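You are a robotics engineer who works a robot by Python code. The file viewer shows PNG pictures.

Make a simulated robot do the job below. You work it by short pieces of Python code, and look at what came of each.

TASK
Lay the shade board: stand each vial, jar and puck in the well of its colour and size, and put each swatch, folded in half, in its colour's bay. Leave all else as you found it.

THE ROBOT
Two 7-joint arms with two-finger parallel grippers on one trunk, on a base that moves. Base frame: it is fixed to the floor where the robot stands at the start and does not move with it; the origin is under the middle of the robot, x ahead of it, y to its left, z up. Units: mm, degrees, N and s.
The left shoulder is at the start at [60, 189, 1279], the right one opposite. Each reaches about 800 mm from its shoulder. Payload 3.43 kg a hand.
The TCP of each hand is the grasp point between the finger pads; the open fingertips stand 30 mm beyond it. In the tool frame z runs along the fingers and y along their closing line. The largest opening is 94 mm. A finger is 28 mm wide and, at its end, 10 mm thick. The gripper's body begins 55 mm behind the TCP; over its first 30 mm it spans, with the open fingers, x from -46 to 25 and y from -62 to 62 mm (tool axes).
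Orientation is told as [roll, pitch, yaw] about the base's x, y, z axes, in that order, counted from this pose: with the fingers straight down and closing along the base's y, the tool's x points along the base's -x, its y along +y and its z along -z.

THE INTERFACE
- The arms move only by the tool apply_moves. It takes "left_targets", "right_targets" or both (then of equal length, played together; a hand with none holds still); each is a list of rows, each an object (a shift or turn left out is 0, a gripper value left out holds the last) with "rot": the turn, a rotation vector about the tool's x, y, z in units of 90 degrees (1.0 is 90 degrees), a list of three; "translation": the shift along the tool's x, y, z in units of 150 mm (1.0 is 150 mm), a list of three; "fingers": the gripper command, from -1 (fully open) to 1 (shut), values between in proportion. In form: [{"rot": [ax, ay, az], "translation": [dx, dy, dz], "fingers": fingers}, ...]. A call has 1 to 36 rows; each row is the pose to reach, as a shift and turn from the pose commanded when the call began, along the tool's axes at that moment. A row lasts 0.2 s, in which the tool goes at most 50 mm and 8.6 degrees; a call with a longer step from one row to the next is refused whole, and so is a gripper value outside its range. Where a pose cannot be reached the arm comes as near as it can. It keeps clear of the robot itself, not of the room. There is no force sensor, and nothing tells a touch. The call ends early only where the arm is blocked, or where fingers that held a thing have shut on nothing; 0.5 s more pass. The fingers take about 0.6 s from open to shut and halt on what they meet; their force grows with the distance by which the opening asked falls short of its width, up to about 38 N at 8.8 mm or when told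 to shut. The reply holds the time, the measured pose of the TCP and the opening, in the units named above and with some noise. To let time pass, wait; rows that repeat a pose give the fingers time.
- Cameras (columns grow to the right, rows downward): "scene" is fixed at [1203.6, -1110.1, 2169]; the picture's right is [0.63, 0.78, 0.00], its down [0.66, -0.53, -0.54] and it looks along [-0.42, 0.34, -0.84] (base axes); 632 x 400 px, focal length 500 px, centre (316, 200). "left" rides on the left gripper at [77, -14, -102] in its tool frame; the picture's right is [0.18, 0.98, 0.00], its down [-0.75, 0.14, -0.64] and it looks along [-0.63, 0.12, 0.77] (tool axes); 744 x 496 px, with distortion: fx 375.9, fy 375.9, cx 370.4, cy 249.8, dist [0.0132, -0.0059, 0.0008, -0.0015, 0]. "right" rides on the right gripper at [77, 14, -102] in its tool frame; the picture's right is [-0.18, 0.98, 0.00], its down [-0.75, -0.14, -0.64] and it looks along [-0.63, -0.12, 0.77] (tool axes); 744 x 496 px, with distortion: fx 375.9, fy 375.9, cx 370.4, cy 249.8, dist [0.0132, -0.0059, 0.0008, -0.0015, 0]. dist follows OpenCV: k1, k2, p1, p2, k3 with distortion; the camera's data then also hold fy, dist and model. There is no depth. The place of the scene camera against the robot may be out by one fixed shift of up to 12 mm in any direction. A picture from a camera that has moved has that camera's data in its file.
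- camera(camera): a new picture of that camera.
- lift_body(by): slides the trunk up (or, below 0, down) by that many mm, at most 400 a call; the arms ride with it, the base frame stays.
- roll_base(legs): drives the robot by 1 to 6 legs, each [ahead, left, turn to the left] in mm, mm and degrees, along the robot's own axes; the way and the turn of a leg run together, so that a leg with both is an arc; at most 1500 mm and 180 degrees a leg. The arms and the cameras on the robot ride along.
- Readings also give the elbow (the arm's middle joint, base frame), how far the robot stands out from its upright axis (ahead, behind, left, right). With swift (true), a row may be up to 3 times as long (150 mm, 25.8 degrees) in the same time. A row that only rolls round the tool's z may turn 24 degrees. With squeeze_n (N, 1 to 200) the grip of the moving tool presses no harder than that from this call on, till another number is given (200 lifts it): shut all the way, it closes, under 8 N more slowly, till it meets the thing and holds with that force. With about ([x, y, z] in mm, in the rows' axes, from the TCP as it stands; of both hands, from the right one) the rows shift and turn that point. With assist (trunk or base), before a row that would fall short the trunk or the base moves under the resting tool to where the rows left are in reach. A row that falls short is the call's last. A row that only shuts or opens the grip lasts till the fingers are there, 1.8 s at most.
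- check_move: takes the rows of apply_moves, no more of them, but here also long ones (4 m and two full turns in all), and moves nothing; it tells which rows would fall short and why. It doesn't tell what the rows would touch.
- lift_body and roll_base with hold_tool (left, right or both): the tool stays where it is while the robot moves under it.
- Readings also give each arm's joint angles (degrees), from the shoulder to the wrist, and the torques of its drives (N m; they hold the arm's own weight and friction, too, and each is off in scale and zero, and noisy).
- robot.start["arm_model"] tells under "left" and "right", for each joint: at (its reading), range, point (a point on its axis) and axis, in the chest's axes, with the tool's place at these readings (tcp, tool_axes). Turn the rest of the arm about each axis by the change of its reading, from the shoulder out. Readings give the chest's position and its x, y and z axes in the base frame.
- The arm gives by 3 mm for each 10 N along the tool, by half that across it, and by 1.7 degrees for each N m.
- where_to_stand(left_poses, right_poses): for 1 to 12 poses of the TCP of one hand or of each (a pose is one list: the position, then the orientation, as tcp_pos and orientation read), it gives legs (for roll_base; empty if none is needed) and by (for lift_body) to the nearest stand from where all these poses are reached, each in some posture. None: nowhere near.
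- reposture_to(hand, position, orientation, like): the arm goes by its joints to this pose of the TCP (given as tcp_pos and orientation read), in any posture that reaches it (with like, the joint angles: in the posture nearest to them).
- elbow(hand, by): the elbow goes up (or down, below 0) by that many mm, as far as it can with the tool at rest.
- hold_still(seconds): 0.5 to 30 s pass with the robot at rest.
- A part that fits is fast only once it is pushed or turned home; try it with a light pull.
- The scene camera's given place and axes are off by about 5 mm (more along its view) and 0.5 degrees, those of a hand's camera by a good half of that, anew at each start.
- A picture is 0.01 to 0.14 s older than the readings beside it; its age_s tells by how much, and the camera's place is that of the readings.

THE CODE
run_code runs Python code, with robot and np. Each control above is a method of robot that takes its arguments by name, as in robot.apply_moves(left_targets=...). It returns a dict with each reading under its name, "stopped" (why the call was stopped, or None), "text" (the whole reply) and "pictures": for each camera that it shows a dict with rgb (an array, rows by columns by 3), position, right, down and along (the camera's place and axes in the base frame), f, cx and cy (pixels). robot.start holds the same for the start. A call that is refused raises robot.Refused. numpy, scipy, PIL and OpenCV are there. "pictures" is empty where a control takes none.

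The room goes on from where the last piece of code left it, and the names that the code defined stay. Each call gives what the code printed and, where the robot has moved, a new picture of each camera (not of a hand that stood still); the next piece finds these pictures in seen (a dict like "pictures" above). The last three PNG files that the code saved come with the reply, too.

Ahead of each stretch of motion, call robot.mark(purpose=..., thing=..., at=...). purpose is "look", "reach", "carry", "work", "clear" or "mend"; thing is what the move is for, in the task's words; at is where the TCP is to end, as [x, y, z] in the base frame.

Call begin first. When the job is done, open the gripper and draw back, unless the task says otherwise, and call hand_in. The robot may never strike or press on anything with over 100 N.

Request:
begin()

```text
The code runs in /workdir/runs/start0.
t: 0.0
left_tcp_pos: [344.4, -45.6, 1073.6]
left_orientation: [0.4, 0.1, -0.3]
left_gripper_width: 93.9
left_joint angles: [-39.4, 31.2, 12.2, 110.2, -0.4, 26.7, 39.5]
left_joint torques: [-1.08, -13.43, -8.6, -3.67, 0.07, -0.06, -0.12]
left_elbow: [227.0, 51.0, 1505.9]
right_tcp_pos: [71.0, -547.1, 1128.0]
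right_orientation: [0.0, -0.3, 0.2]
right_gripper_width: 93.9
right_joint angles: [88.5, 17.9, 19.1, 107.9, 0.6, 35.0, -89.2]
right_joint torques: [0.62, -11.2, -7.97, -3.64, 0.04, 0.05, -0.01]
right_elbow: [65.2, -360.9, 1536.3]
trunk travel left (down, up): [-851.0, 139.0]
robot x, y, heading: [-0.6, -0.5, -0.0]
stands out: [400.0, 230.0, 280.0, 610.0]
chest position: [0.5, -2.3, 1278.2]
chest axes: [[1.0, 0.0, -0.0004], [0.0, 1.0, 0.0018], [0.0004, -0.0018, 1.0]]
at 0 s; pictures: scene, right, left
```

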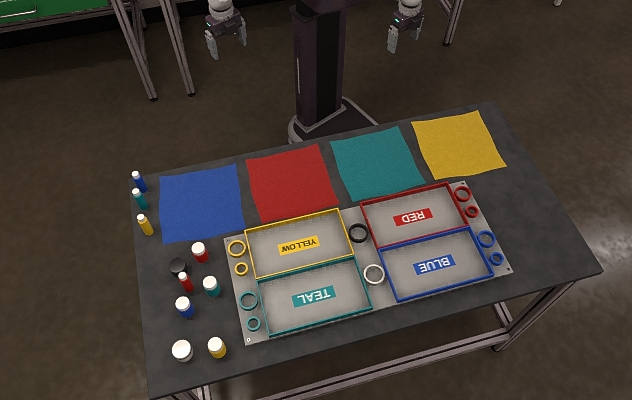

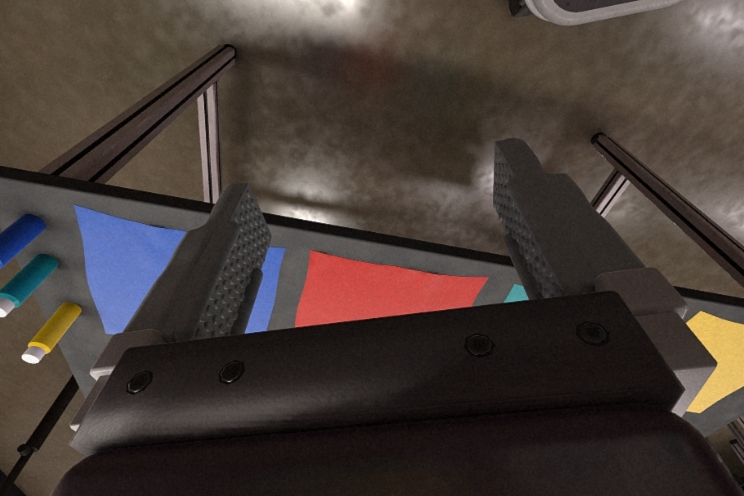

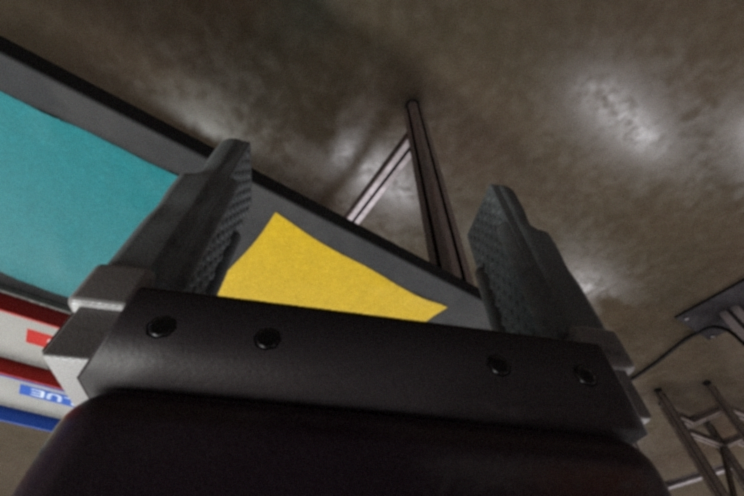

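```python
import cv2, json
from PIL import Image
print(robot.start.keys())
for k,v in robot.start.items():
    if k not in('pictures','text'): print(k,v)
for k,p in robot.start['pictures'].items():
    print(k,{a:b for a,b in p.items() if a!='rgb'})
sc=robot.start['pictures']['scene']
def crop(p,box,s,name):
    im=Image.fromarray(p['rgb'].astype(np.uint8)).crop(box)
    im.resize((int(im.width*s),int(im.height*s)),Image.LANCZOS).save(name)
crop(sc,(100,90,620,400),3,'a.png')
crop(sc,(120,160,290,380),6,'b.png')
print([m for m in dir(robot) if not m.startswith('_')])
```

```text
dict_keys(['stopped', 'text', 't', 'left_tcp_pos', 'left_orientation', 'left_gripper_width', 'left_joint angles', 'left_joint torques', 'left_elbow', 'right_tcp_pos', 'right_orientation', 'right_gripper_width', 'right_joint angles', 'right_joint torques', 'right_elbow', 'trunk travel left (down, up)', 'robot x, y, heading', 'stands out', 'chest position', 'chest axes', 'pictures', 'arm_model'])
stopped None
t 0.0
left_tcp_pos [344.4, -45.6, 1073.6]
left_orientation [0.4, 0.1, -0.3]
left_gripper_width 93.9
left_joint angles [-39.4, 31.2, 12.2, 110.2, -0.4, 26.7, 39.5]
left_joint torques [-1.08, -13.43, -8.6, -3.67, 0.07, -0.06, -0.12]
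left_elbow [227.0, 51.0, 1505.9]
right_tcp_pos [71.0, -547.1, 1128.0]
right_orientation [0.0, -0.3, 0.2]
right_gripper_width 93.9
right_joint angles [88.5, 17.9, 19.1, 107.9, 0.6, 35.0, -89.2]
right_joint torques [0.62, -11.2, -7.97, -3.64, 0.04, 0.05, -0.01]
right_elbow [65.2, -360.9, 1536.3]
trunk travel left (down, up) [-851.0, 139.0]
robot x, y, heading [-0.6, -0.5, -0.0]
stands out [400.0, 230.0, 280.0, 610.0]
chest position [0.5, -2.3, 1278.2]
chest axes [[1.0, 0.0, -0.0004], [0.0, 1.0, 0.0018], [0.0004, -0.0018, 1.0]]
arm_model {'left': {'at': [-39.44, 31.23, 12.18, 110.18, -0.41, 26.66, 39.51], 'range': [[-129.0, 129.0], [-18.0, 155.0], [-26.0, 95.0], [2.0, 147.0], [-164.0, 164.0], [-115.0, 55.0], [-172.0, 172.0]], 'point': [[59.5, 190.9, -99.9], [59.5, 191.1, 0.1], [123.0, 139.1, 136.0], [226.6, 53.9, 227.7], [280.4, 9.6, 165.7], [343.6, -42.7, 1.1], [343.6, -42.4, -68.9]], 'axis': [[-0.0004, 0.0018, 1.0], [0.6353, 0.7723, -0.0011], [0.6353, 0.7723, -0.0011], [0.6353, 0.7723, -0.0011], [-0.3439, 0.2842, 0.895], [0.6402, 0.7682, 0.0021], [0.0008, -0.0034, 1.0]], 'slides': [False, False, False, False, False, False, False], 'tcp': [343.5, -42.0, -203.9], 'tool_axes': [[-1.0, 0.0051, 0.0009], [0.0051, 1.0, 0.0034], [-0.0008, 0.0034, -1.0]]}, 'right': {'at': [88.49, 17.87, 19.15, 107.86, 0.62, 34.99, -89.25], 'range': [[-129.0, 129.0], [-18.0, 155.0], [-26.0, 95.0], [2.0, 147.0], [-164.0, 164.0], [-115.0, 55.0], [-172.0, 172.0]], 'point': [[59.5, -186.7, -99.2], [59.5, -186.6, 0.8], [60.7, -235.0, 151.9], [63.9, -358.0, 258.1], [65.9, -436.3, 207.4], [68.8, -542.3, 57.1], [69.3, -542.6, -12.9]], 'axis': [[0.0004, -0.0018, -1.0], [0.9997, 0.0263, 0.0004], [0.9997, 0.0263, 0.0004], [0.9997, 0.0263, 0.0004], [0.0155, -0.5765, -0.8169], [0.9998, 0.0174, 0.0067], [0.0067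, -0.0038, -1.0]], 'slides': [False, False, False, False, False, False, False], 'tcp': [70.2, -543.1, -147.9], 'tool_axes': [[-1.0, -0.0043, -0.0067], [-0.0043, 1.0, -0.0039], [0.0067, -0.0038, -1.0]]}}
scene {'position': array([ 1203.6, -1110.1,  2169. ]), 'right': array([0.6258, 0.78  , 0.    ]), 'down': array([ 0.6563, -0.5266, -0.5404]), 'along': array([-0.4215,  0.3382, -0.8414]), 'f': 499.6, 'cx': 316.0, 'cy': 200.0, 'age_s': 0.027}
right {'position': array([  -7.2, -533.2, 1228.7]), 'right': array([0.1817, 0.9834, 0.0014]), 'down': array([ 0.7513, -0.1397,  0.6451]), 'along': array([ 0.6345, -0.1162, -0.7641]), 'f': 375.9, 'cx': 370.4, 'cy': 249.8, 'fy': 375.9, 'dist': array([ 0.0132, -0.0059,  0.0008, -0.0015,  0.    ]), 'model': 'radial', 'age_s': 0.034}
left {'position': array([ 267.2,  -61.3, 1174.7]), 'right': array([-0.1776,  0.9841,  0.0087]), 'down': array([0.7567, 0.1309, 0.6405]), 'along': array([ 0.6291,  0.1203, -0.768 ]), 'f': 375.9, 'cx': 370.4, 'cy': 249.8, 'fy': 375.9, 'dist': array([ 0.0132, -0.0059,  0.0008, -0.0015,  0.    ]), 'model': 'radial', 'age_s': 0.031}
['Refused', 'start']
at 0 s; pictures: a.png, b.png
```

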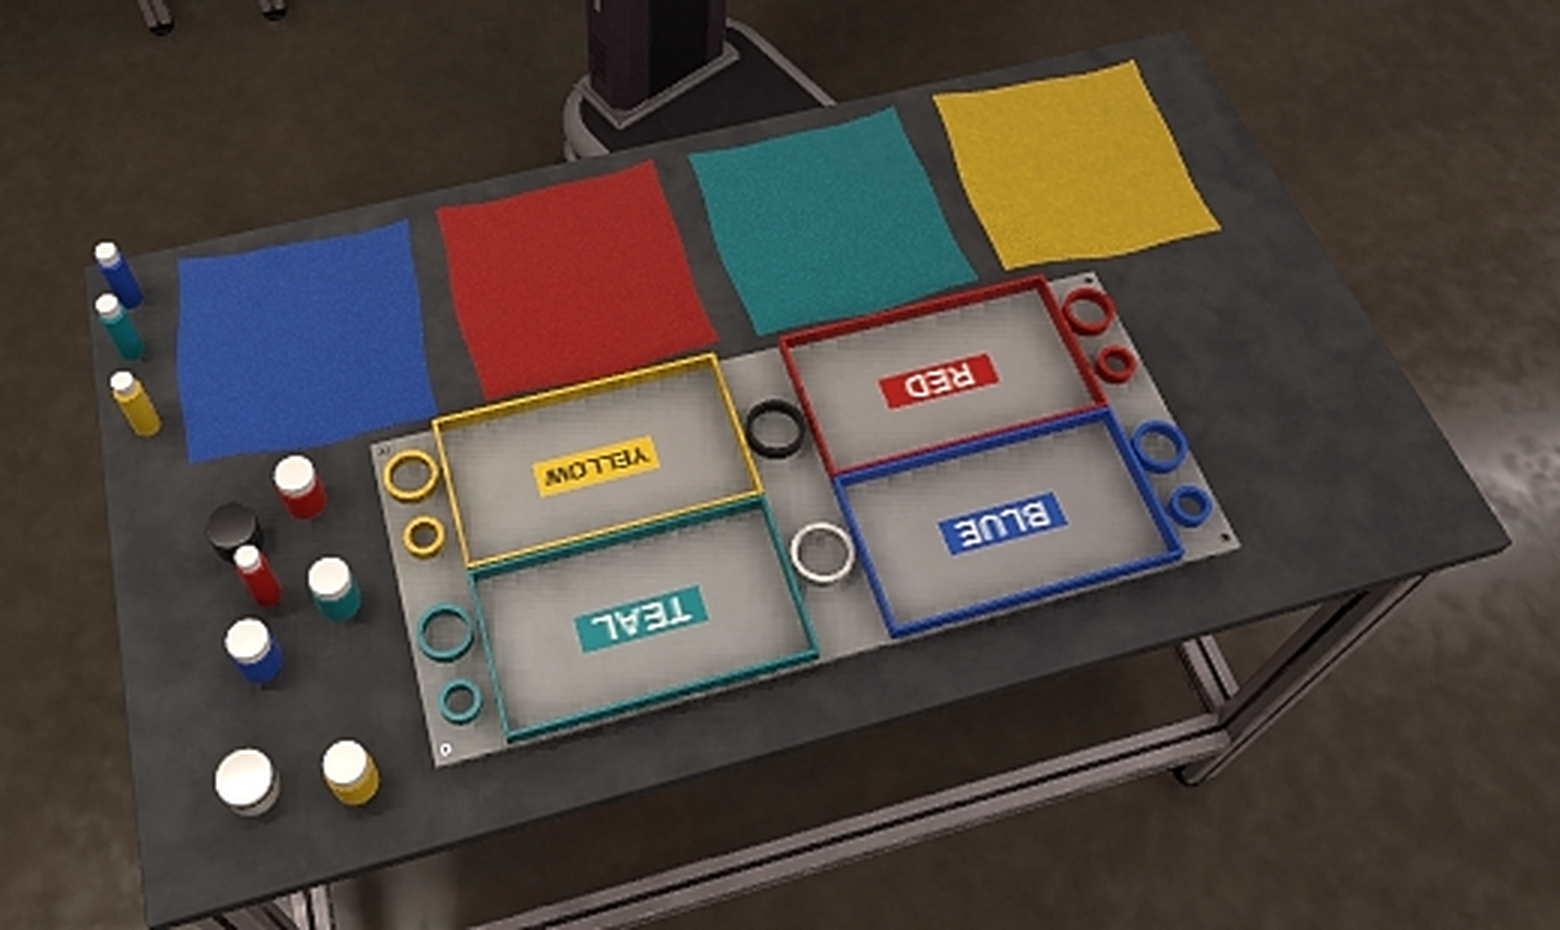

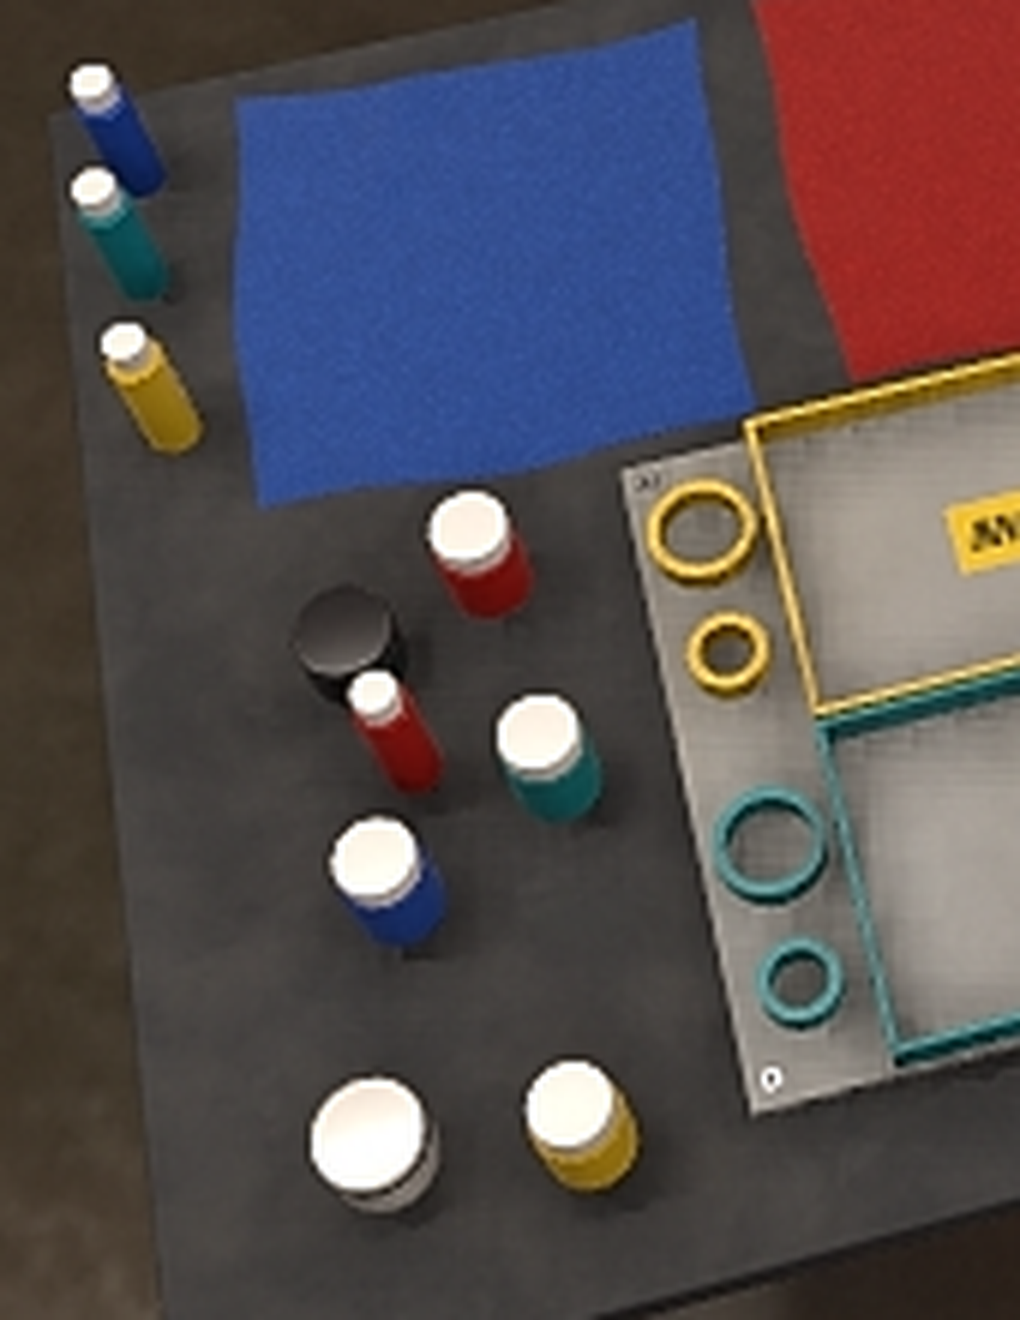

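```python
from scipy.spatial.transform import Rotation as Rot
def ray(p,u,v):
    if 'dist' in p:
        K=np.array([[p['f'],0,p['cx']],[0,p['fy'],p['cy']],[0,0,1]])
        x,y=cv2.undistortPoints(np.array([[[u,v]]],float),K,np.array(p['dist'],float))[0,0]
    else: x,y=(u-p['cx'])/p['f'],(v-p['cy'])/p['f']
    d=x*np.array(p['right'])+y*np.array(p['down'])+np.array(p['along'])
    return np.array(p['position'],float),d/np.linalg.norm(d)
def onz(p,u,v,z):
    o,d=ray(p,u,v); return o+d*(z-o[2])/d[2]
def proj(p,P):
    P=np.asarray(P,float)-p['position']
    z=P@p['along']; x=P@p['right']/z; y=P@p['down']/z
    if 'dist' in p:
        k1,k2,p1,p2,k3=p['dist']; r2=x*x+y*y; c=1+k1*r2+k2*r2*r2+k3*r2**3
        x,y=x*c+2*p1*x*y+p2*(r2+2*x*x), y*c+p1*(r2+2*y*y)+2*p2*x*y
    return np.stack([p['cx']+p['f']*x,p['cy']+p.get('fy',p['f'])*y],-1)
def tri(*obs):
    A=np.zeros((3,3));b=np.zeros(3);rs=[]
    for p,u,v in obs:
        o,d=ray(p,u,v);M=np.eye(3)-np.outer(d,d);A+=M;b+=M@o;rs.append((o,M))
    X=np.linalg.solve(A,b)
    return X.round(1),[round(float(np.linalg.norm(M@(X-o))),1) for o,M in rs]
def avgcam(name,n=8):
    ps=[robot.camera(camera=name)['pictures'][name] for _ in range(n)]
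    p=dict(ps[0]); p['rgb']=np.mean([q['rgb'] for q in ps],0).round().astype(np.uint8)
    for k in('position','right','down','along'): p[k]=np.mean([q[k] for q in ps],0)
    return p
S0=avgcam('scene',12);R0=avgcam('right',6);L0=avgcam('left',6)
for a in [((159.5,176.5),R0,(75,205)),((246,159.7),R0,(311,251)),((317.5,143.3),R0,(488,277)),((411,122),L0,(276,212)),((477.7,110),L0,(447,307)),((411,122),R0,(700,311)),((330,142),R0,(514,284))]:
    print(tri((S0,*a[0]),(a[1],*a[2])))
```

```text
(array([ 167.7, -917. ,  860.1]), [4.5, 4.5])
(array([ 284. , -664.7,  863.1]), [1.2, 1.2])
(array([ 375.3, -439.6,  861.2]), [0.6, 0.6])
(array([ 498.6, -117. ,  849.6]), [1.9, 1.9])
(array([607.3, 102.3, 853.3]), [0.1, 0.1])
(array([ 504.4, -128.9,  860.9]), [1.2, 1.2])
(array([ 396.8, -403.3,  860.3]), [1.0, 1.0])
at 0 s; pictures: none, as the robot has not moved
```

```python
def topview(p,z,x0,x1,y0,y1,s=1.0,name='t.png',org=(0,0),ang=0,grid=100):
    # image: up = +x', left = +y'
    H=int((x1-x0)*s);W=int((y1-y0)*s)
    xs=x1-np.arange(H)/s; ys=y1-np.arange(W)/s
    X,Y=np.meshgrid(xs,ys,indexing='ij')
    c,sn=np.cos(np.radians(ang)),np.sin(np.radians(ang))
    P=np.stack([org[0]+c*X-sn*Y,org[1]+sn*X+c*Y,np.full_like(X,z)],-1)
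    uv=proj(p,P.reshape(-1,3)).reshape(H,W,2).astype(np.float32)
    im=cv2.remap(p['rgb'].astype(np.uint8),uv[...,0],uv[...,1],cv2.INTER_CUBIC)
    if grid:
        ov=im.copy()
        for x in range(int(np.ceil(x0/grid))*grid,int(x1)+1,grid):
            r=int((x1-x)*s);cv2.line(ov,(0,r),(W,r),(255,255,255),1);cv2.putText(im,str(x),(2,r-2),0,0.45,(255,255,0),1)
        for y in range(int(np.ceil(y0/grid))*grid,int(y1)+1,grid):
            r=int((y1-y)*s);cv2.line(ov,(r,0),(r,H),(255,255,255),1);cv2.putText(im,str(y),(r+2,12),0,0.45,(255,255,0),1)
        im=cv2.addWeighted(im,0.8,ov,0.2,0)
    if name: Image.fromarray(im).save(name)
    return im
for n,(u,v) in dict(tl=(128.5,179.5),tr=(494.5,101),br=(603.5,271),bl=(149.5,398)).items(): print(n,onz(S0,u,v,858))
topview(S0,858,-100,1400,-1300,400,0.8,'a.png');
```

```text
tl [  110.1325968  -1002.76254454   858.        ]
tr [618.07734996 177.54438959 858.        ]
br [1249.13572606  -93.19207549  858.        ]
bl [  744.12161014 -1272.11488388   858.        ]
at 0 s; pictures: a.png
```

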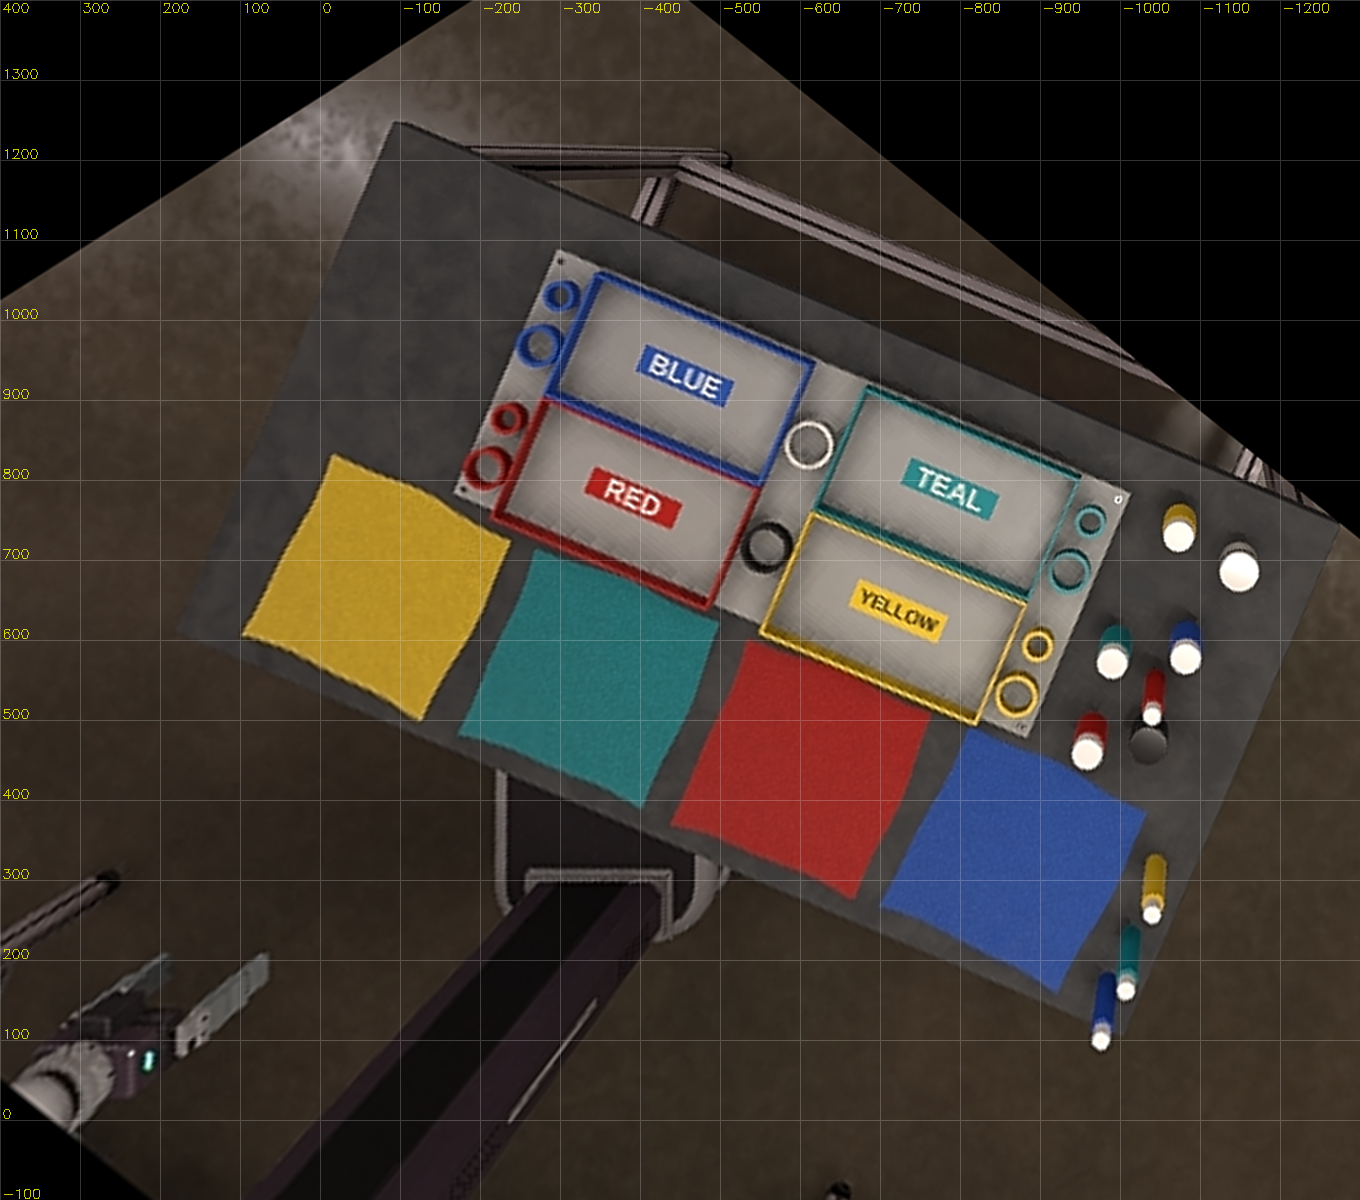

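```python
TO=np.array([364.0,-412.6]);TA=-23.2
RT=Rot.from_euler('z',TA,degrees=True).as_matrix()
def T2B(p):
    p=np.asarray(p,float); return p@RT.T+np.array([TO[0],TO[1],0])
def B2T(p):
    p=np.asarray(p,float); return (p-np.array([TO[0],TO[1],0]))@RT
topview(S0,858,-100,750,-700,700,1.15,'a.png',TO,TA,50);
Image.fromarray(R0['rgb']).resize((1488,992),Image.LANCZOS).save('b.png')
crop(S0,(190,0,450,170),5,'c.png')
```

```text
at 0 s; pictures: a.png, b.png, c.png
```

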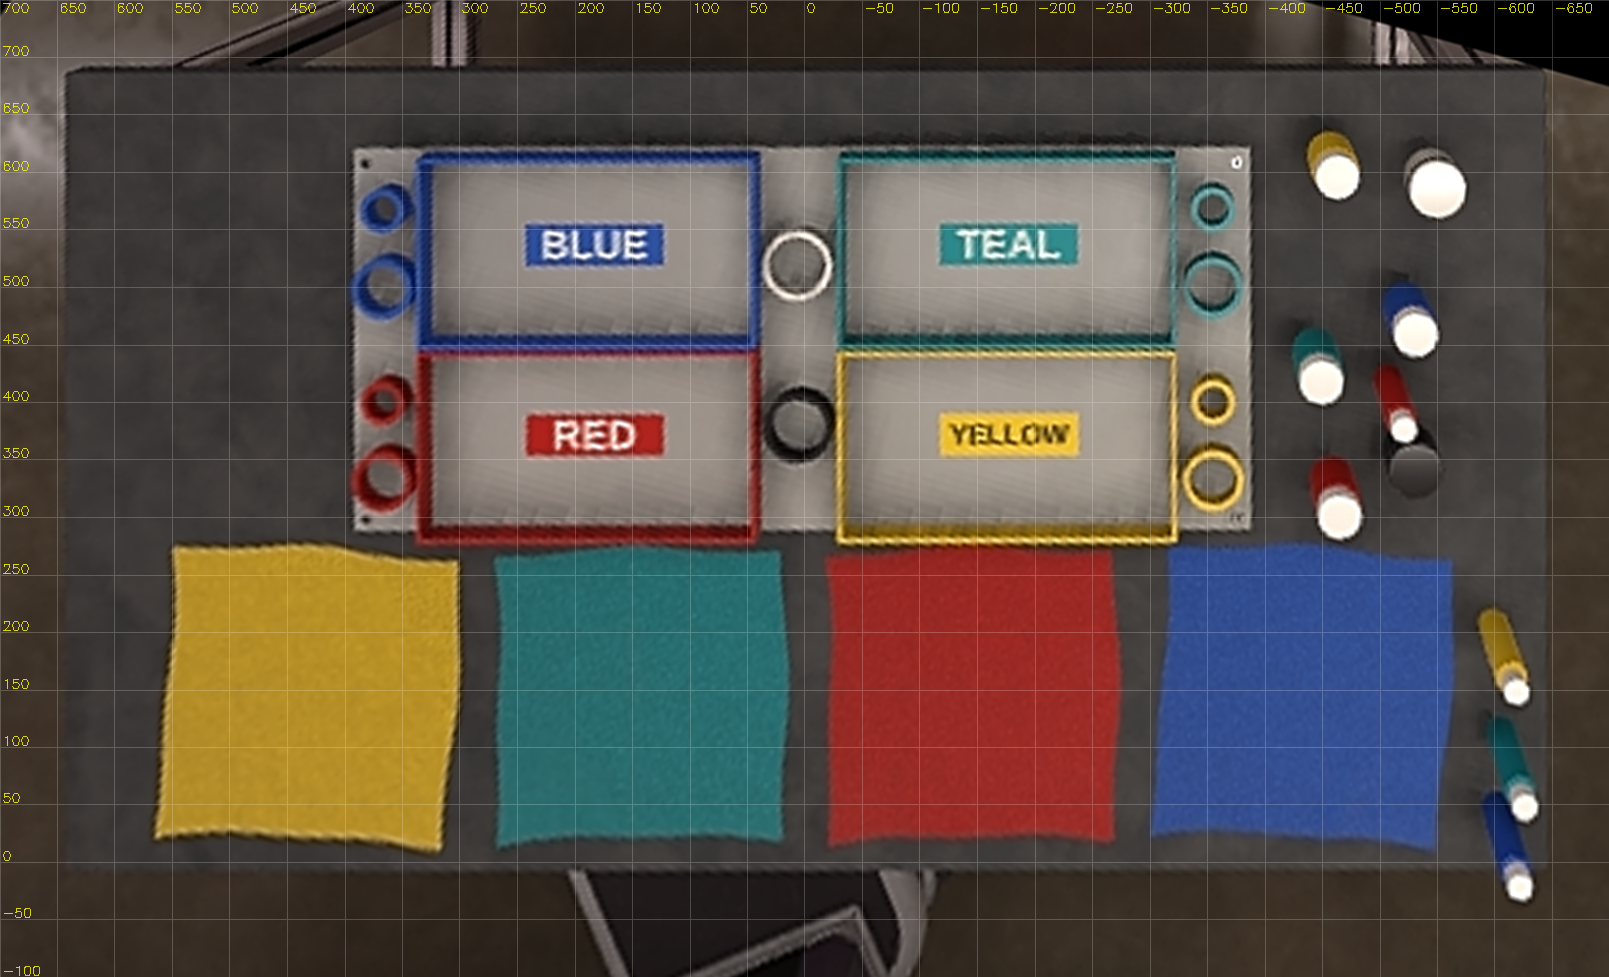

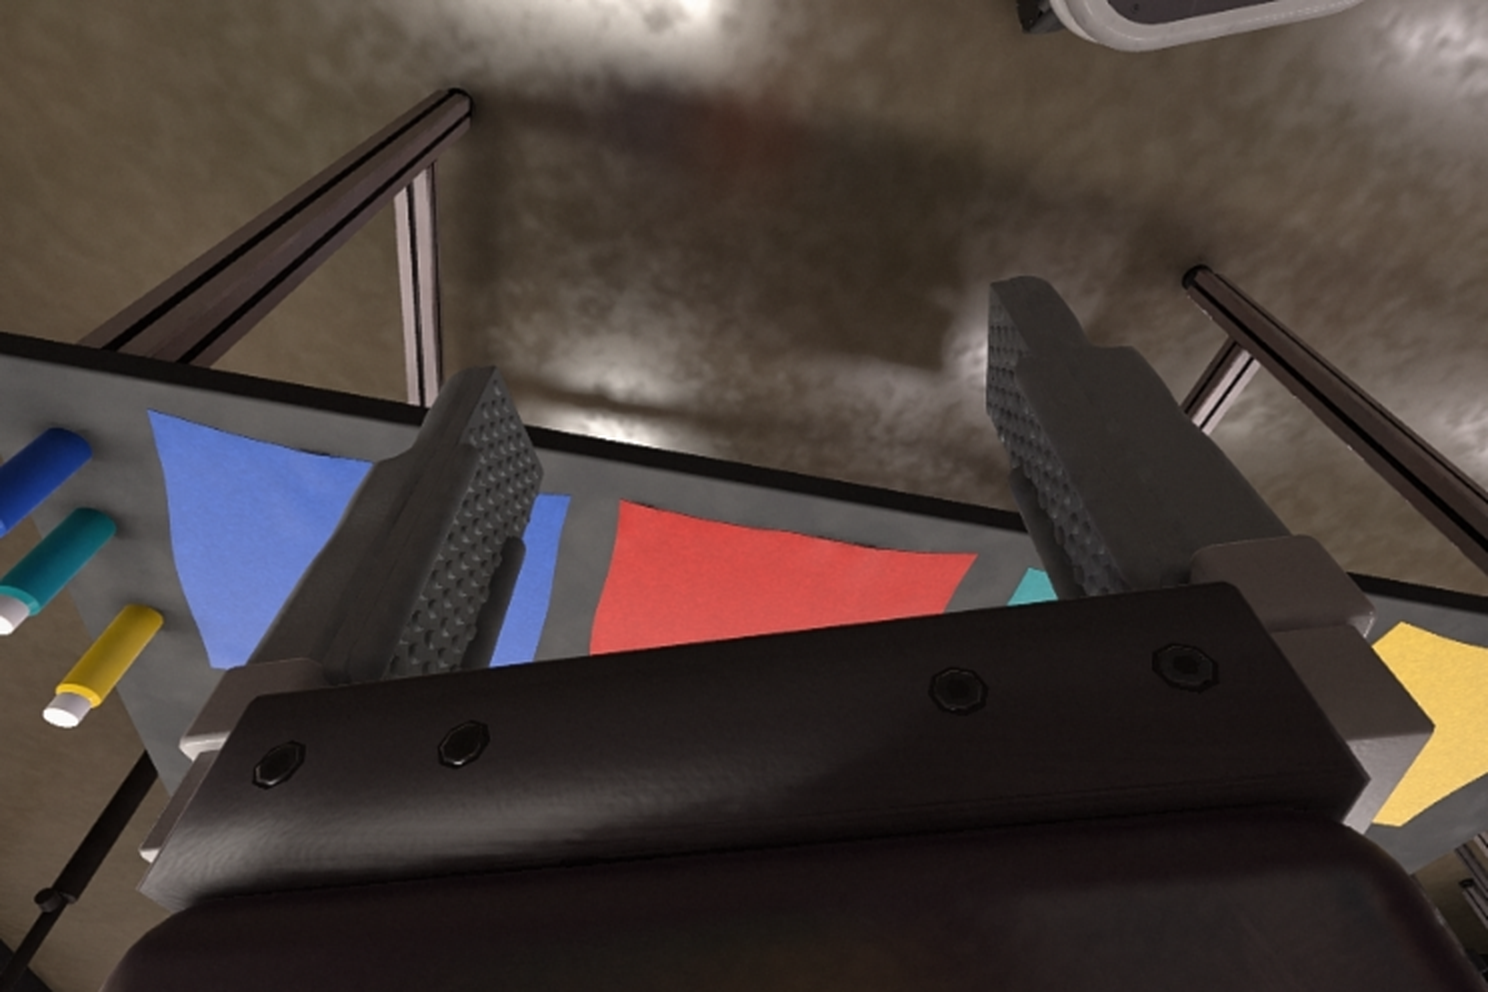

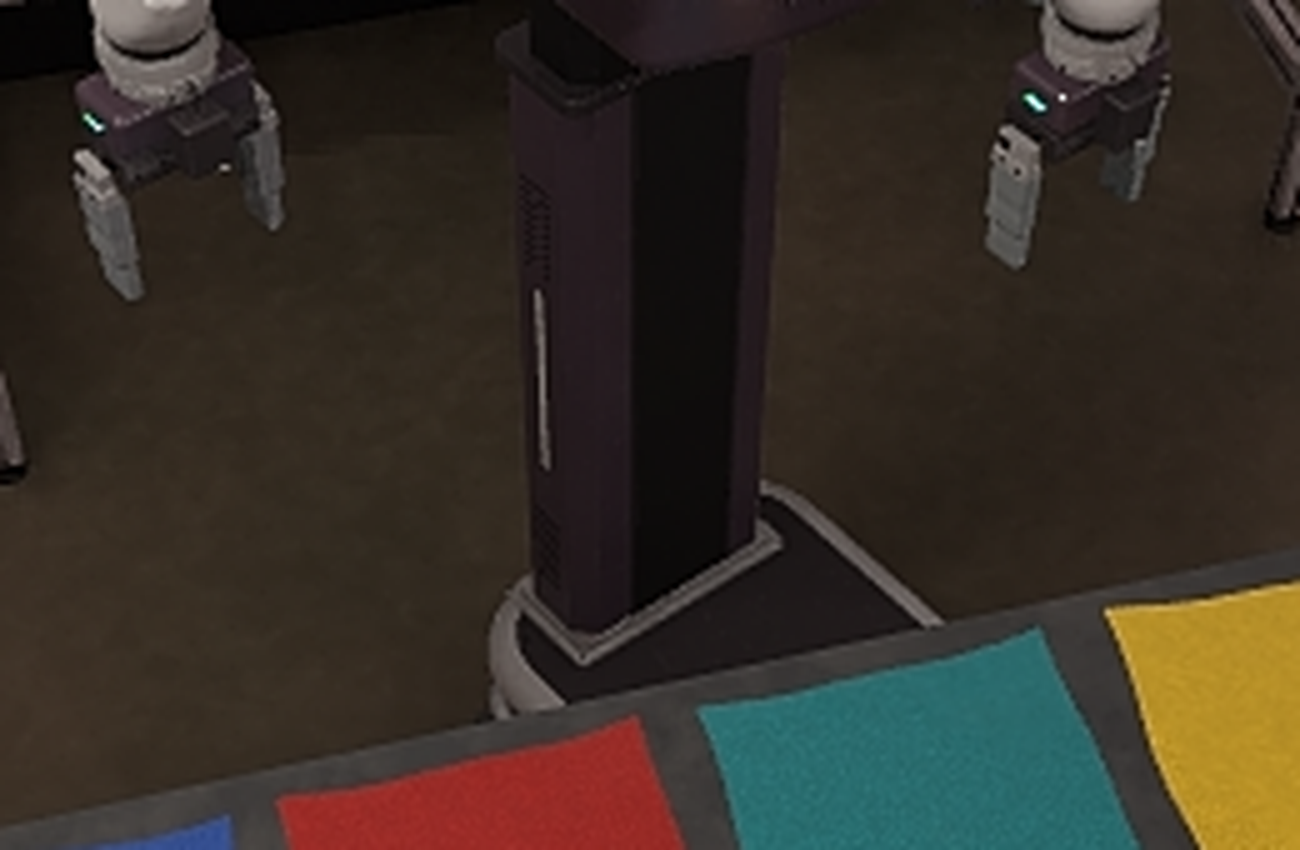

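```python
for z in (100,150,200,250,300):
    print(z,[onz(S0,u,v,z).round()[:2] for u,v in [(307,132.5),(346.5,108.5),(294,116),(377,124)]])
print('legs',B2T(onz(R0,229,50,0)),B2T(onz(R0,598,138,0)),B2T(onz(L0,413,102,0)))
print('side bar', [B2T(onz(R0,212,190,z)).round() for z in (100,150,200,250)])
print('base corner in R0',[onz(R0,565,24,z).round() for z in (150,200,250)])
print('robot in T',B2T([0,0,0]))
AM=robot.start['arm_model']
def fk(h,q,full=False):
    m=AM[h];R=np.eye(3);t=np.zeros(3);pts=[];axs=[]
    for i in range(7):
        a=np.array(m['axis'][i]);a=a/np.linalg.norm(a);p=np.array(m['point'][i])
        pts.append(R@p+t);axs.append(R@a)
        Ri=Rot.from_rotvec(a*np.radians(q[i]-m['at'][i])).as_matrix()
        t=t+R@(p-Ri@p);R=R@Ri
    P=R@np.array(m['tcp'])+t;M=R@np.array(m['tool_axes']).T
    return (P,M,np.array(pts),np.array(axs)) if full else (P,M)
for h in('left','right'):
    pts=np.array(AM[h]['point']);print(h,np.linalg.norm(np.diff(pts,axis=0),axis=1).round(1))
    print(fk(h,[0,90,0,2,0,0,0],True)[2].round(), fk(h,[0,90,0,2,0,0,0])[0].round())
R_0=np.diag([-1.,1,-1])
def ori2R(o): return Rot.from_euler('xyz',o,degrees=True).as_matrix()@R_0
def R2ori(M): return Rot.from_matrix(M@R_0.T).as_euler('xyz',degrees=True)
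print(ori2R(robot.start['left_orientation']).T.round(4))
crop(S0,(0,0,632,400),2.4,'a.png')
```

```text
100 [array([-200.,  -46.]), array([-200.,  234.]), array([-338.,  -28.]), array([ -9., 289.])]
150 [array([-167.,  -71.]), array([-166.,  201.]), array([-301.,  -55.]), array([ 20., 256.])]
200 [array([-133.,  -97.]), array([-132.,  169.]), array([-264.,  -81.]), array([ 50., 222.])]
250 [array([ -99., -123.]), array([-98., 136.]), array([-227., -107.]), array([ 79., 188.])]
300 [array([ -65., -149.]), array([-64., 104.]), array([-189., -133.]), array([108., 154.])]
legs [  58.10946199 -601.57515229    0.        ] [ 59.19980111 622.03217337   0.        ] [ 20.94348873 617.67201611   0.        ]
side bar [array([ 491., -638.,  100.]), array([ 457., -621.,  150.]), array([ 422., -604.,  200.]), array([ 387., -588.,  250.])]
base corner in R0 [array([254., -87., 150.]), array([ 242., -108.,  200.]), array([ 230., -128.,  250.])]
robot in T [-497.10569539  235.84038589    0.        ]
left [100.  158.8 162.5  93.3 183.9  70. ]
[[  60.  191. -100.]
 [  59.  191.    0.]
 [ 218.  191.    0.]
 [ 377.  191.  -34.]
 [ 465.  191.   -3.]
 [ 649.  191.   -9.]
 [ 718.  191.  -11.]] [853. 191. -16.]
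right [100.  158.7 162.5  93.3 183.9  70. ]
[[  60. -187.  -99.]
 [  60. -186.    1.]
 [ 218. -187.    1.]
 [ 377. -187.  -34.]
 [ 465. -187.   -2.]
 [ 649. -187.   -8.]
 [ 719. -187.  -11.]] [ 853. -187.  -15.]
[[-1.      0.0052  0.0017]
 [ 0.0052  1.      0.007 ]
 [-0.0017  0.007  -1.    ]]
at 0 s; pictures: a.png
```

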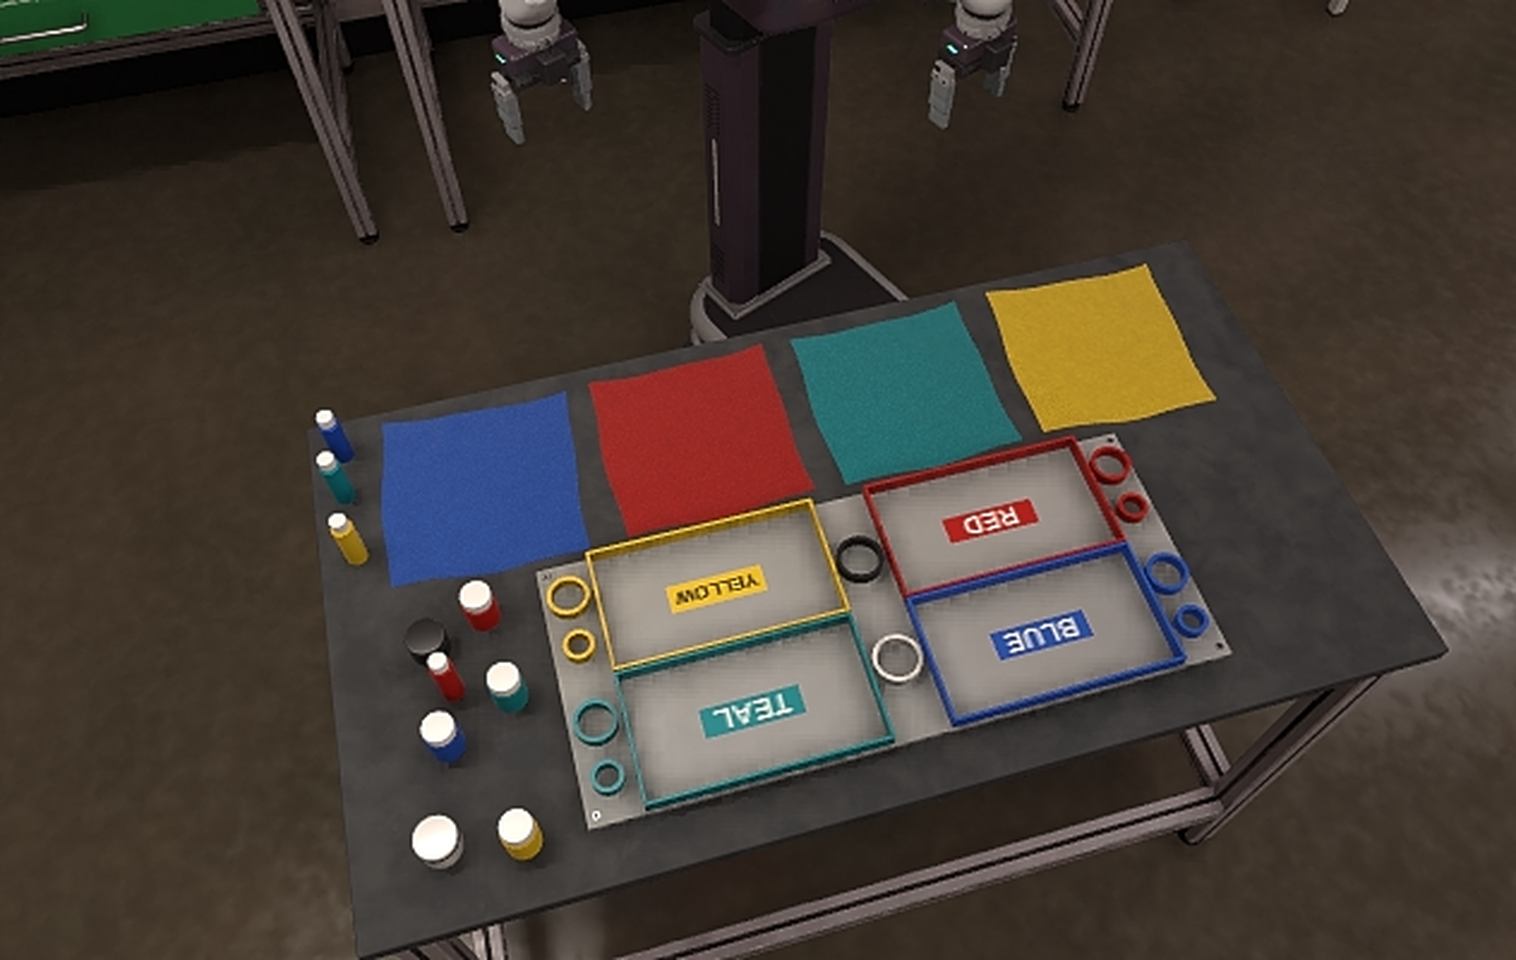

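```python
crop(S0,(270,0,400,60),10,'a.png')
def onplane(p,u,v,ax,val):
    o,d=ray(p,u,v);return (o+d*(val-o[ax])/d[ax]).round()
for uv in [(304,21),(317,15),(340,10),(358,2)]:
    print(uv,onplane(S0,*uv,0,-100),onplane(S0,*uv,0,-50),onplane(S0,*uv,0,0),onplane(S0,*uv,0,50))
ZT=858
for P in [(208,-598,933),(617,-457,920),(574,360,940)]:
    w=robot.where_to_stand(right_poses=[list(T2B(P))+[0,0,-23]])
    print(w['text'])
print(B2T(onz(S0,447,45,0)),B2T(onz(S0,192,95,0)),B2T(onz(S0,153,100,0)))
```

```text
(304, 21) [-100. -124.  912.] [ -50. -162.  960.] [   0. -200. 1008.] [  50. -237. 1056.]
(317, 15) [-100.  -59.  909.] [-50. -99. 957.] [   0. -140. 1005.] [  50. -180. 1054.]
(340, 10) [-100.   61.  876.] [-50.  16. 925.] [  0. -29. 975.] [  50.  -74. 1025.]
(358, 2) [-100.  159.  869.] [-50. 111. 919.] [  0.  62. 969.] [  50.   13. 1019.]
legs: [[75.0, -450.0, 0.0]]
by: 0.0
legs: [[300.0, -600.0, 0.0]]
by: -100.0
legs: [[450.0, -150.0, 0.0]]
by: -100.0
[-1213.19209899  1194.32403802     0.        ] [-1211.02200441  -450.21714025     0.        ] [-1232.23839125  -678.34036171     0.        ]
at 0 s; pictures: scene, a.png
```

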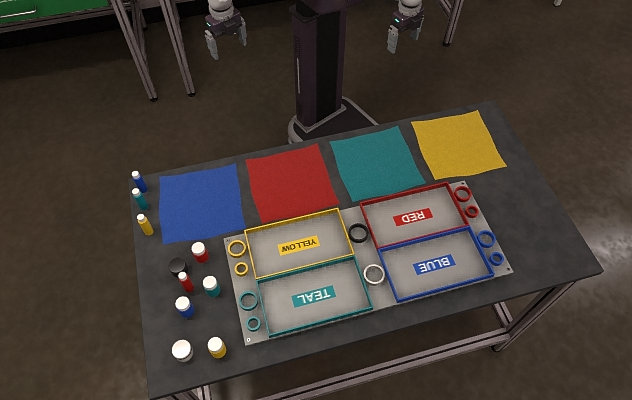

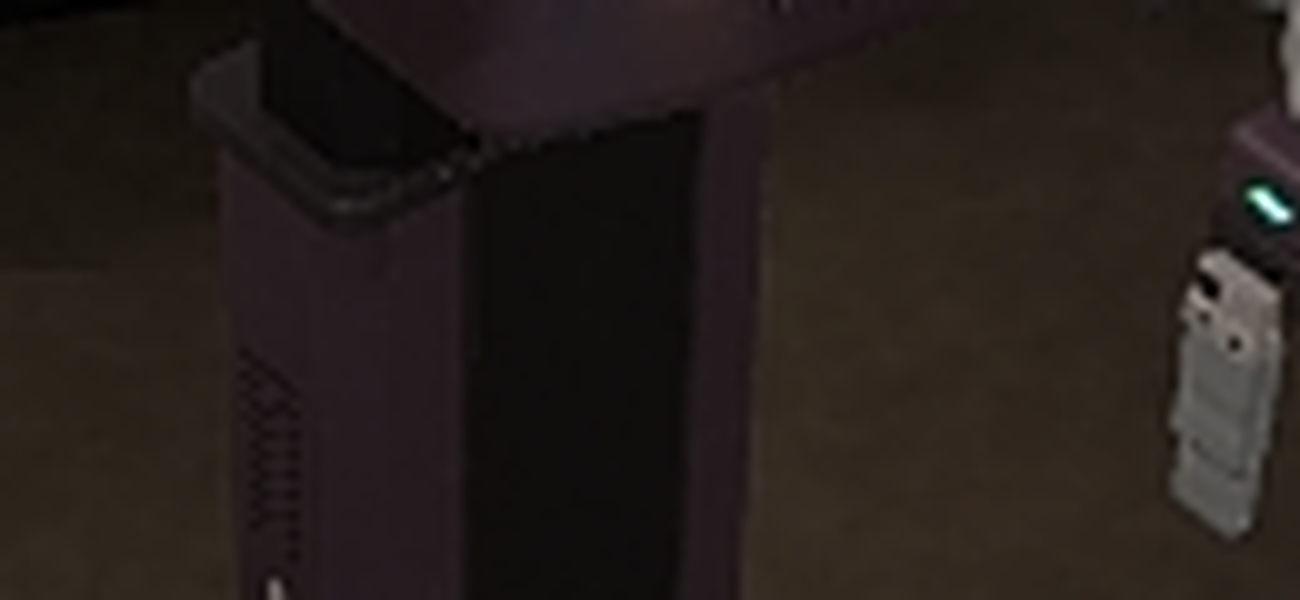

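```python
r=robot.camera(camera='right');print(r['text']); 
rs=[robot.camera(camera='right') for _ in range(6)]
for r in rs: print({k:v for k,v in r.items() if k in('t','right_tcp_pos','right_orientation','robot x, y, heading')}, r['pictures']['right']['position'],r['pictures']['right']['along'])
crop(S0,(125,165,165,245),14,'a.png');crop(S0,(160,235,240,370),9,'b.png')
```

```text
taken
{} [  -7.2 -533.2 1228.7] [ 0.6345 -0.1162 -0.7641]
{} [  -7.2 -533.2 1228.7] [ 0.6345 -0.1162 -0.7641]
{} [  -7.2 -533.2 1228.7] [ 0.6345 -0.1162 -0.7641]
{} [  -7.2 -533.2 1228.7] [ 0.6345 -0.1162 -0.7641]
{} [  -7.2 -533.2 1228.7] [ 0.6345 -0.1162 -0.7641]
{} [  -7.2 -533.2 1228.7] [ 0.6345 -0.1162 -0.7641]
at 0 s; pictures: a.png, b.png
```

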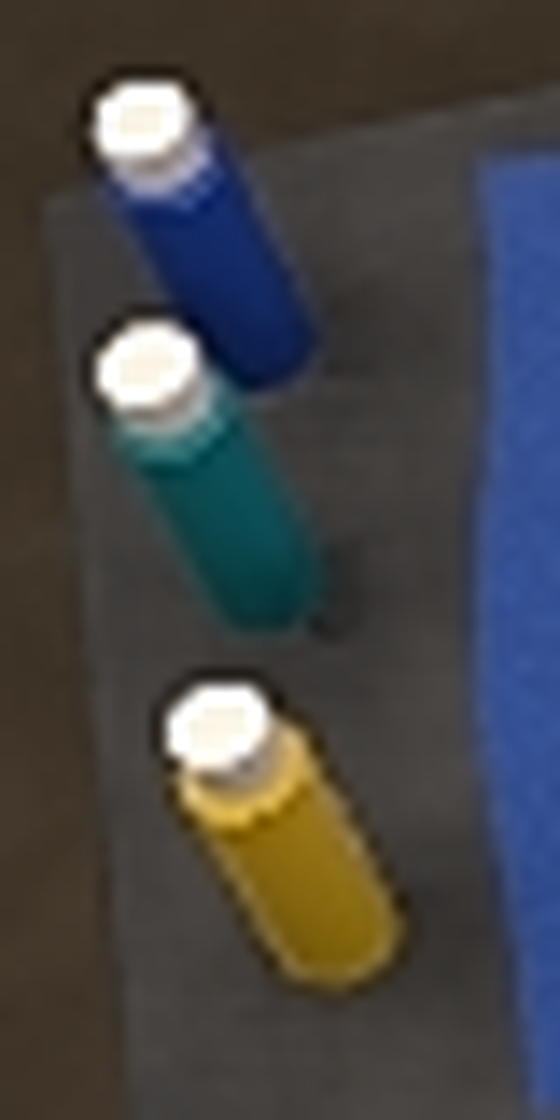

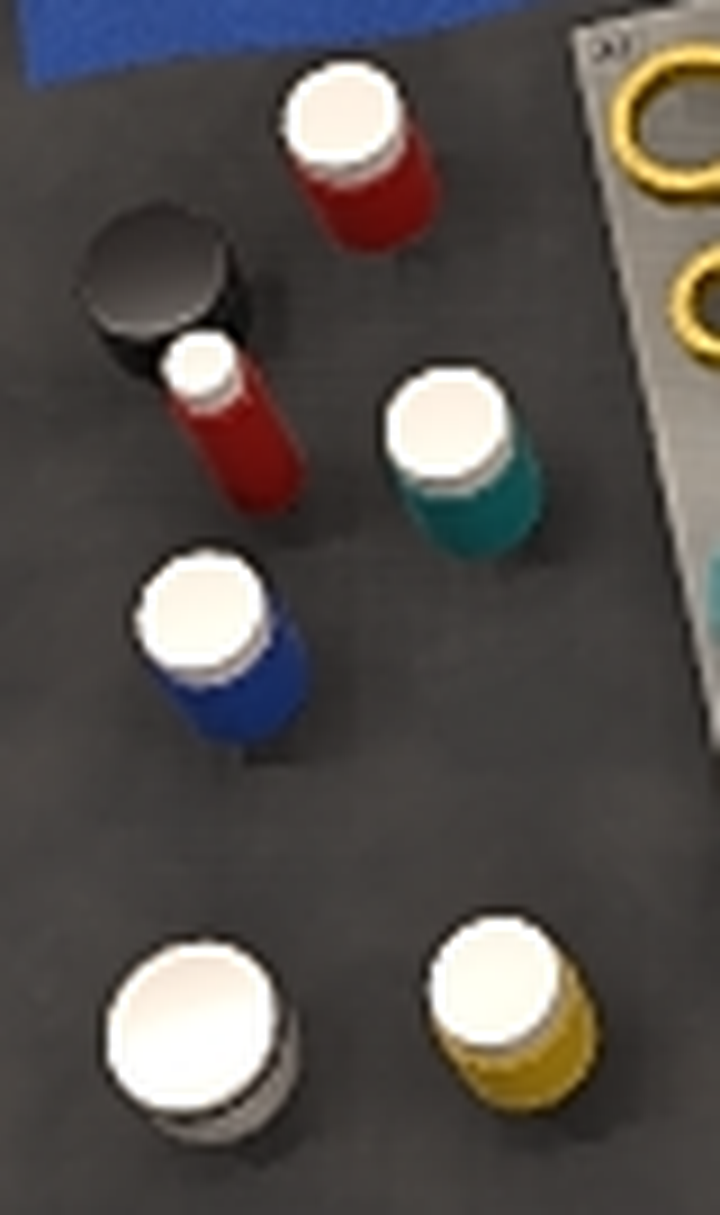

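```python
def a_(x,y): return (125+x/14-0.5,165+y/14-0.5)
def b_(x,y): return (160+x/9-0.5,235+y/9-0.5)
obs={'blue vial':(a_(143,120),a_(257,342)),'teal vial':(a_(148,362),a_(265,585)),'yellow vial':(a_(218,724),a_(338,935)),
'red vial':(b_(200,362),b_(262,477)),'red jar':(b_(343,115),b_(376,195)),'teal jar':(b_(447,424),b_(477,498)),'blue jar':(b_(202,611),b_(240,683)),
'yellow jar':(b_(495,981),b_(524,1040)),'black puck':(b_(155,272),b_(175,318)),'white puck':(b_(192,1026),b_(214,1060))}
for k,(t,b) in obs.items():
    B=onz(S0,*b,ZT)
    zs=np.arange(870,1000);d=[np.linalg.norm(onz(S0,*t,z)[:2]-B[:2]) for z in zs]
    print(k,B2T(B).round(),zs[np.argmin(d)]-ZT,round(min(d),1))
print(tri((S0,*a_(218,724)),(R0,31.5,358)),tri((S0,*a_(338,935)),(R0,71,311)))
for h,P in(('right',R0),('left',L0)):
    M=ori2R(robot.start[h+'_orientation']);p=np.array(robot.start[h+'_tcp_pos'])
    print(M.T@(P['position']-p),[ (M.T@P[k]).round(4) for k in('right','down','along')])
```

```text
blue vial [  48. -601.  858.] 85 0.5
teal vial [ 114. -605.  858.] 88 1.0
yellow vial [ 208. -598.  858.] 88 0.4
red vial [ 420. -507.  858.] 86 0.2
red jar [ 333. -458.  858.] 56 0.5
teal jar [ 445. -444.  858.] 56 0.8
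blue jar [ 485. -522.  858.] 57 1.5
yellow jar [ 616. -457.  858.] 55 1.1
black puck [ 359. -526.  858.] 32 1.4
white puck [ 597. -545.  858.] 32 1.0
(array([  324.9, -1040.9,   946.4]), [5.0, 5.0]) (array([  328.3, -1041.6,   864.8]), [4.5, 4.5])
[  77.62267069   14.17288426 -101.10781546] [array([-1.851e-01,  9.828e-01, -4.000e-04]), array([-0.7542, -0.1423, -0.6412]), array([-0.6301, -0.1184,  0.7674])]
[  77.29307237  -15.39874405 -101.07521776] [array([ 0.1828,  0.9832, -0.0015]), array([-0.7549,  0.1393, -0.6409]), array([-0.6298,  0.1182,  0.7677])]
at 0 s; pictures: none, as the robot has not moved
```

```python
def orth(M):
    U,_,V=np.linalg.svd(M);return U@V
MOUNT={'right':(np.array([77,14.4,-101.7]),orth(np.array([[-0.184,0.983,0],[-0.7545,-0.141,-0.641],[-0.630,-0.118,0.7675]]).T)),
       'left':(np.array([77,-14.4,-101.7]),orth(np.array([[0.184,0.983,0],[-0.7545,0.141,-0.641],[-0.630,0.118,0.7675]]).T))}
def camR(p): return orth(np.array([p['right'],p['down'],p['along']],float).T)
def tool_from_cam(h,p):
    t,C=MOUNT[h];M=camR(p)@C.T;return np.array(p['position'])-M@t,M
def toolnow(h): return tool_from_cam(h,robot.camera(camera=h)['pictures'][h])
last=dict(robot.start);cmd={};grip={'left':-1.,'right':-1.}
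def sync():
    for h in('left','right'): cmd[h]=toolnow(h)
sync()
def MT(yaw=0,pitch=0,roll=0):  # tool orientation given in the table frame
    return RT@Rot.from_euler('xyz',[roll,pitch,yaw],degrees=True).as_matrix()@R_0
def oriT(M): return Rot.from_matrix(RT.T@M@R_0.T).as_euler('xyz',degrees=True)
def show(r):
    global last
    last=r
    print('t',r['t'],'stopped:',r['stopped'])
    for h in('left','right'):
        if h+'_tcp_pos' in r:
            print(' ',h,B2T(r[h+'_tcp_pos']).round(1),oriT(ori2R(r[h+'_orientation'])).round(1),'w',r[h+'_gripper_width'],'q',r.get(h+'_joint angles'))
    if 'robot x, y, heading' in r:
        x,y,a=r['robot x, y, heading'];print('  base',B2T([x,y,0])[:2].round(1),round(a-TA,1),'chest z',r['chest position'][2])
def leg_to(xT,yT,hT=0):
    x,y,a=last['robot x, y, heading']
    d=Rot.from_euler('z',-a,degrees=True).apply(T2B([xT,yT,0])-np.array([x,y,0]))[:2]
    th=np.radians(hT+TA-a)
    if abs(th)>1e-4:
        A=np.array([[np.sin(th),-(1-np.cos(th))],[1-np.cos(th),np.sin(th)]])/th
        d=np.linalg.solve(A,d)
    return [float(d[0]),float(d[1]),float(np.degrees(th))]
def drive(xT,yT,hT=0,**k):
    r=robot.roll_base(legs=[leg_to(xT,yT,hT)],**k);show(r);sync();return r
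print(leg_to(20,100))
robot.mark(purpose='reach',thing='yellow vial',at=T2B([91,-447,1128]).round().tolist())
r=drive(20,100);print(r['text'])
```

```text
[483.0095941797184, -238.05695274934465, -23.2]
t 3.3 stopped: None
  left [ 363.6   55.9 1074.1] [ 0.4  0.1 -0.1] w 93.9 q [-39.4, 31.2, 12.2, 110.2, -0.4, 26.7, 39.5]
  right [  92.3 -446.6 1128.6] [-0.  -0.4  0.5] w 93.9 q [88.5, 17.9, 19.1, 107.9, 0.6, 35.1, -89.2]
  base [21.  98.9] 0.2 chest z 1278.4
t: 3.3
left_tcp_pos: [720.2, -504.5, 1074.1]
left_orientation: [0.4, 0.1, -23.3]
left_gripper_width: 93.9
left_joint angles: [-39.4, 31.2, 12.2, 110.2, -0.4, 26.7, 39.5]
left_joint torques: [-1.22, -13.06, -8.66, -3.81, 0.05, -0.04, -0.09]
left_elbow: [651.0, -371.2, 1506.2]
right_tcp_pos: [272.9, -859.4, 1128.6]
right_orientation: [0.0, -0.4, -22.7]
right_gripper_width: 93.9
right_joint angles: [88.5, 17.9, 19.1, 107.9, 0.6, 35.1, -89.2]
right_joint torques: [-0.04, -10.75, -8.19, -3.97, 0.0, 0.09, 0.01]
right_elbow: [339.9, -687.0, 1536.1]
trunk travel left (down, up): [-851.0, 139.0]
robot x, y, heading: [422.3, -330.0, -23.0]
stands out: [400.0, 250.0, 280.0, 610.0]
chest position: [420.3, -330.2, 1278.4]
chest axes: [[0.9206, -0.3904, 0.0008], [0.3904, 0.9206, 0.0008], [-0.0011, -0.0004, 1.0]]
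at 3 s; pictures: scene, right, left
```

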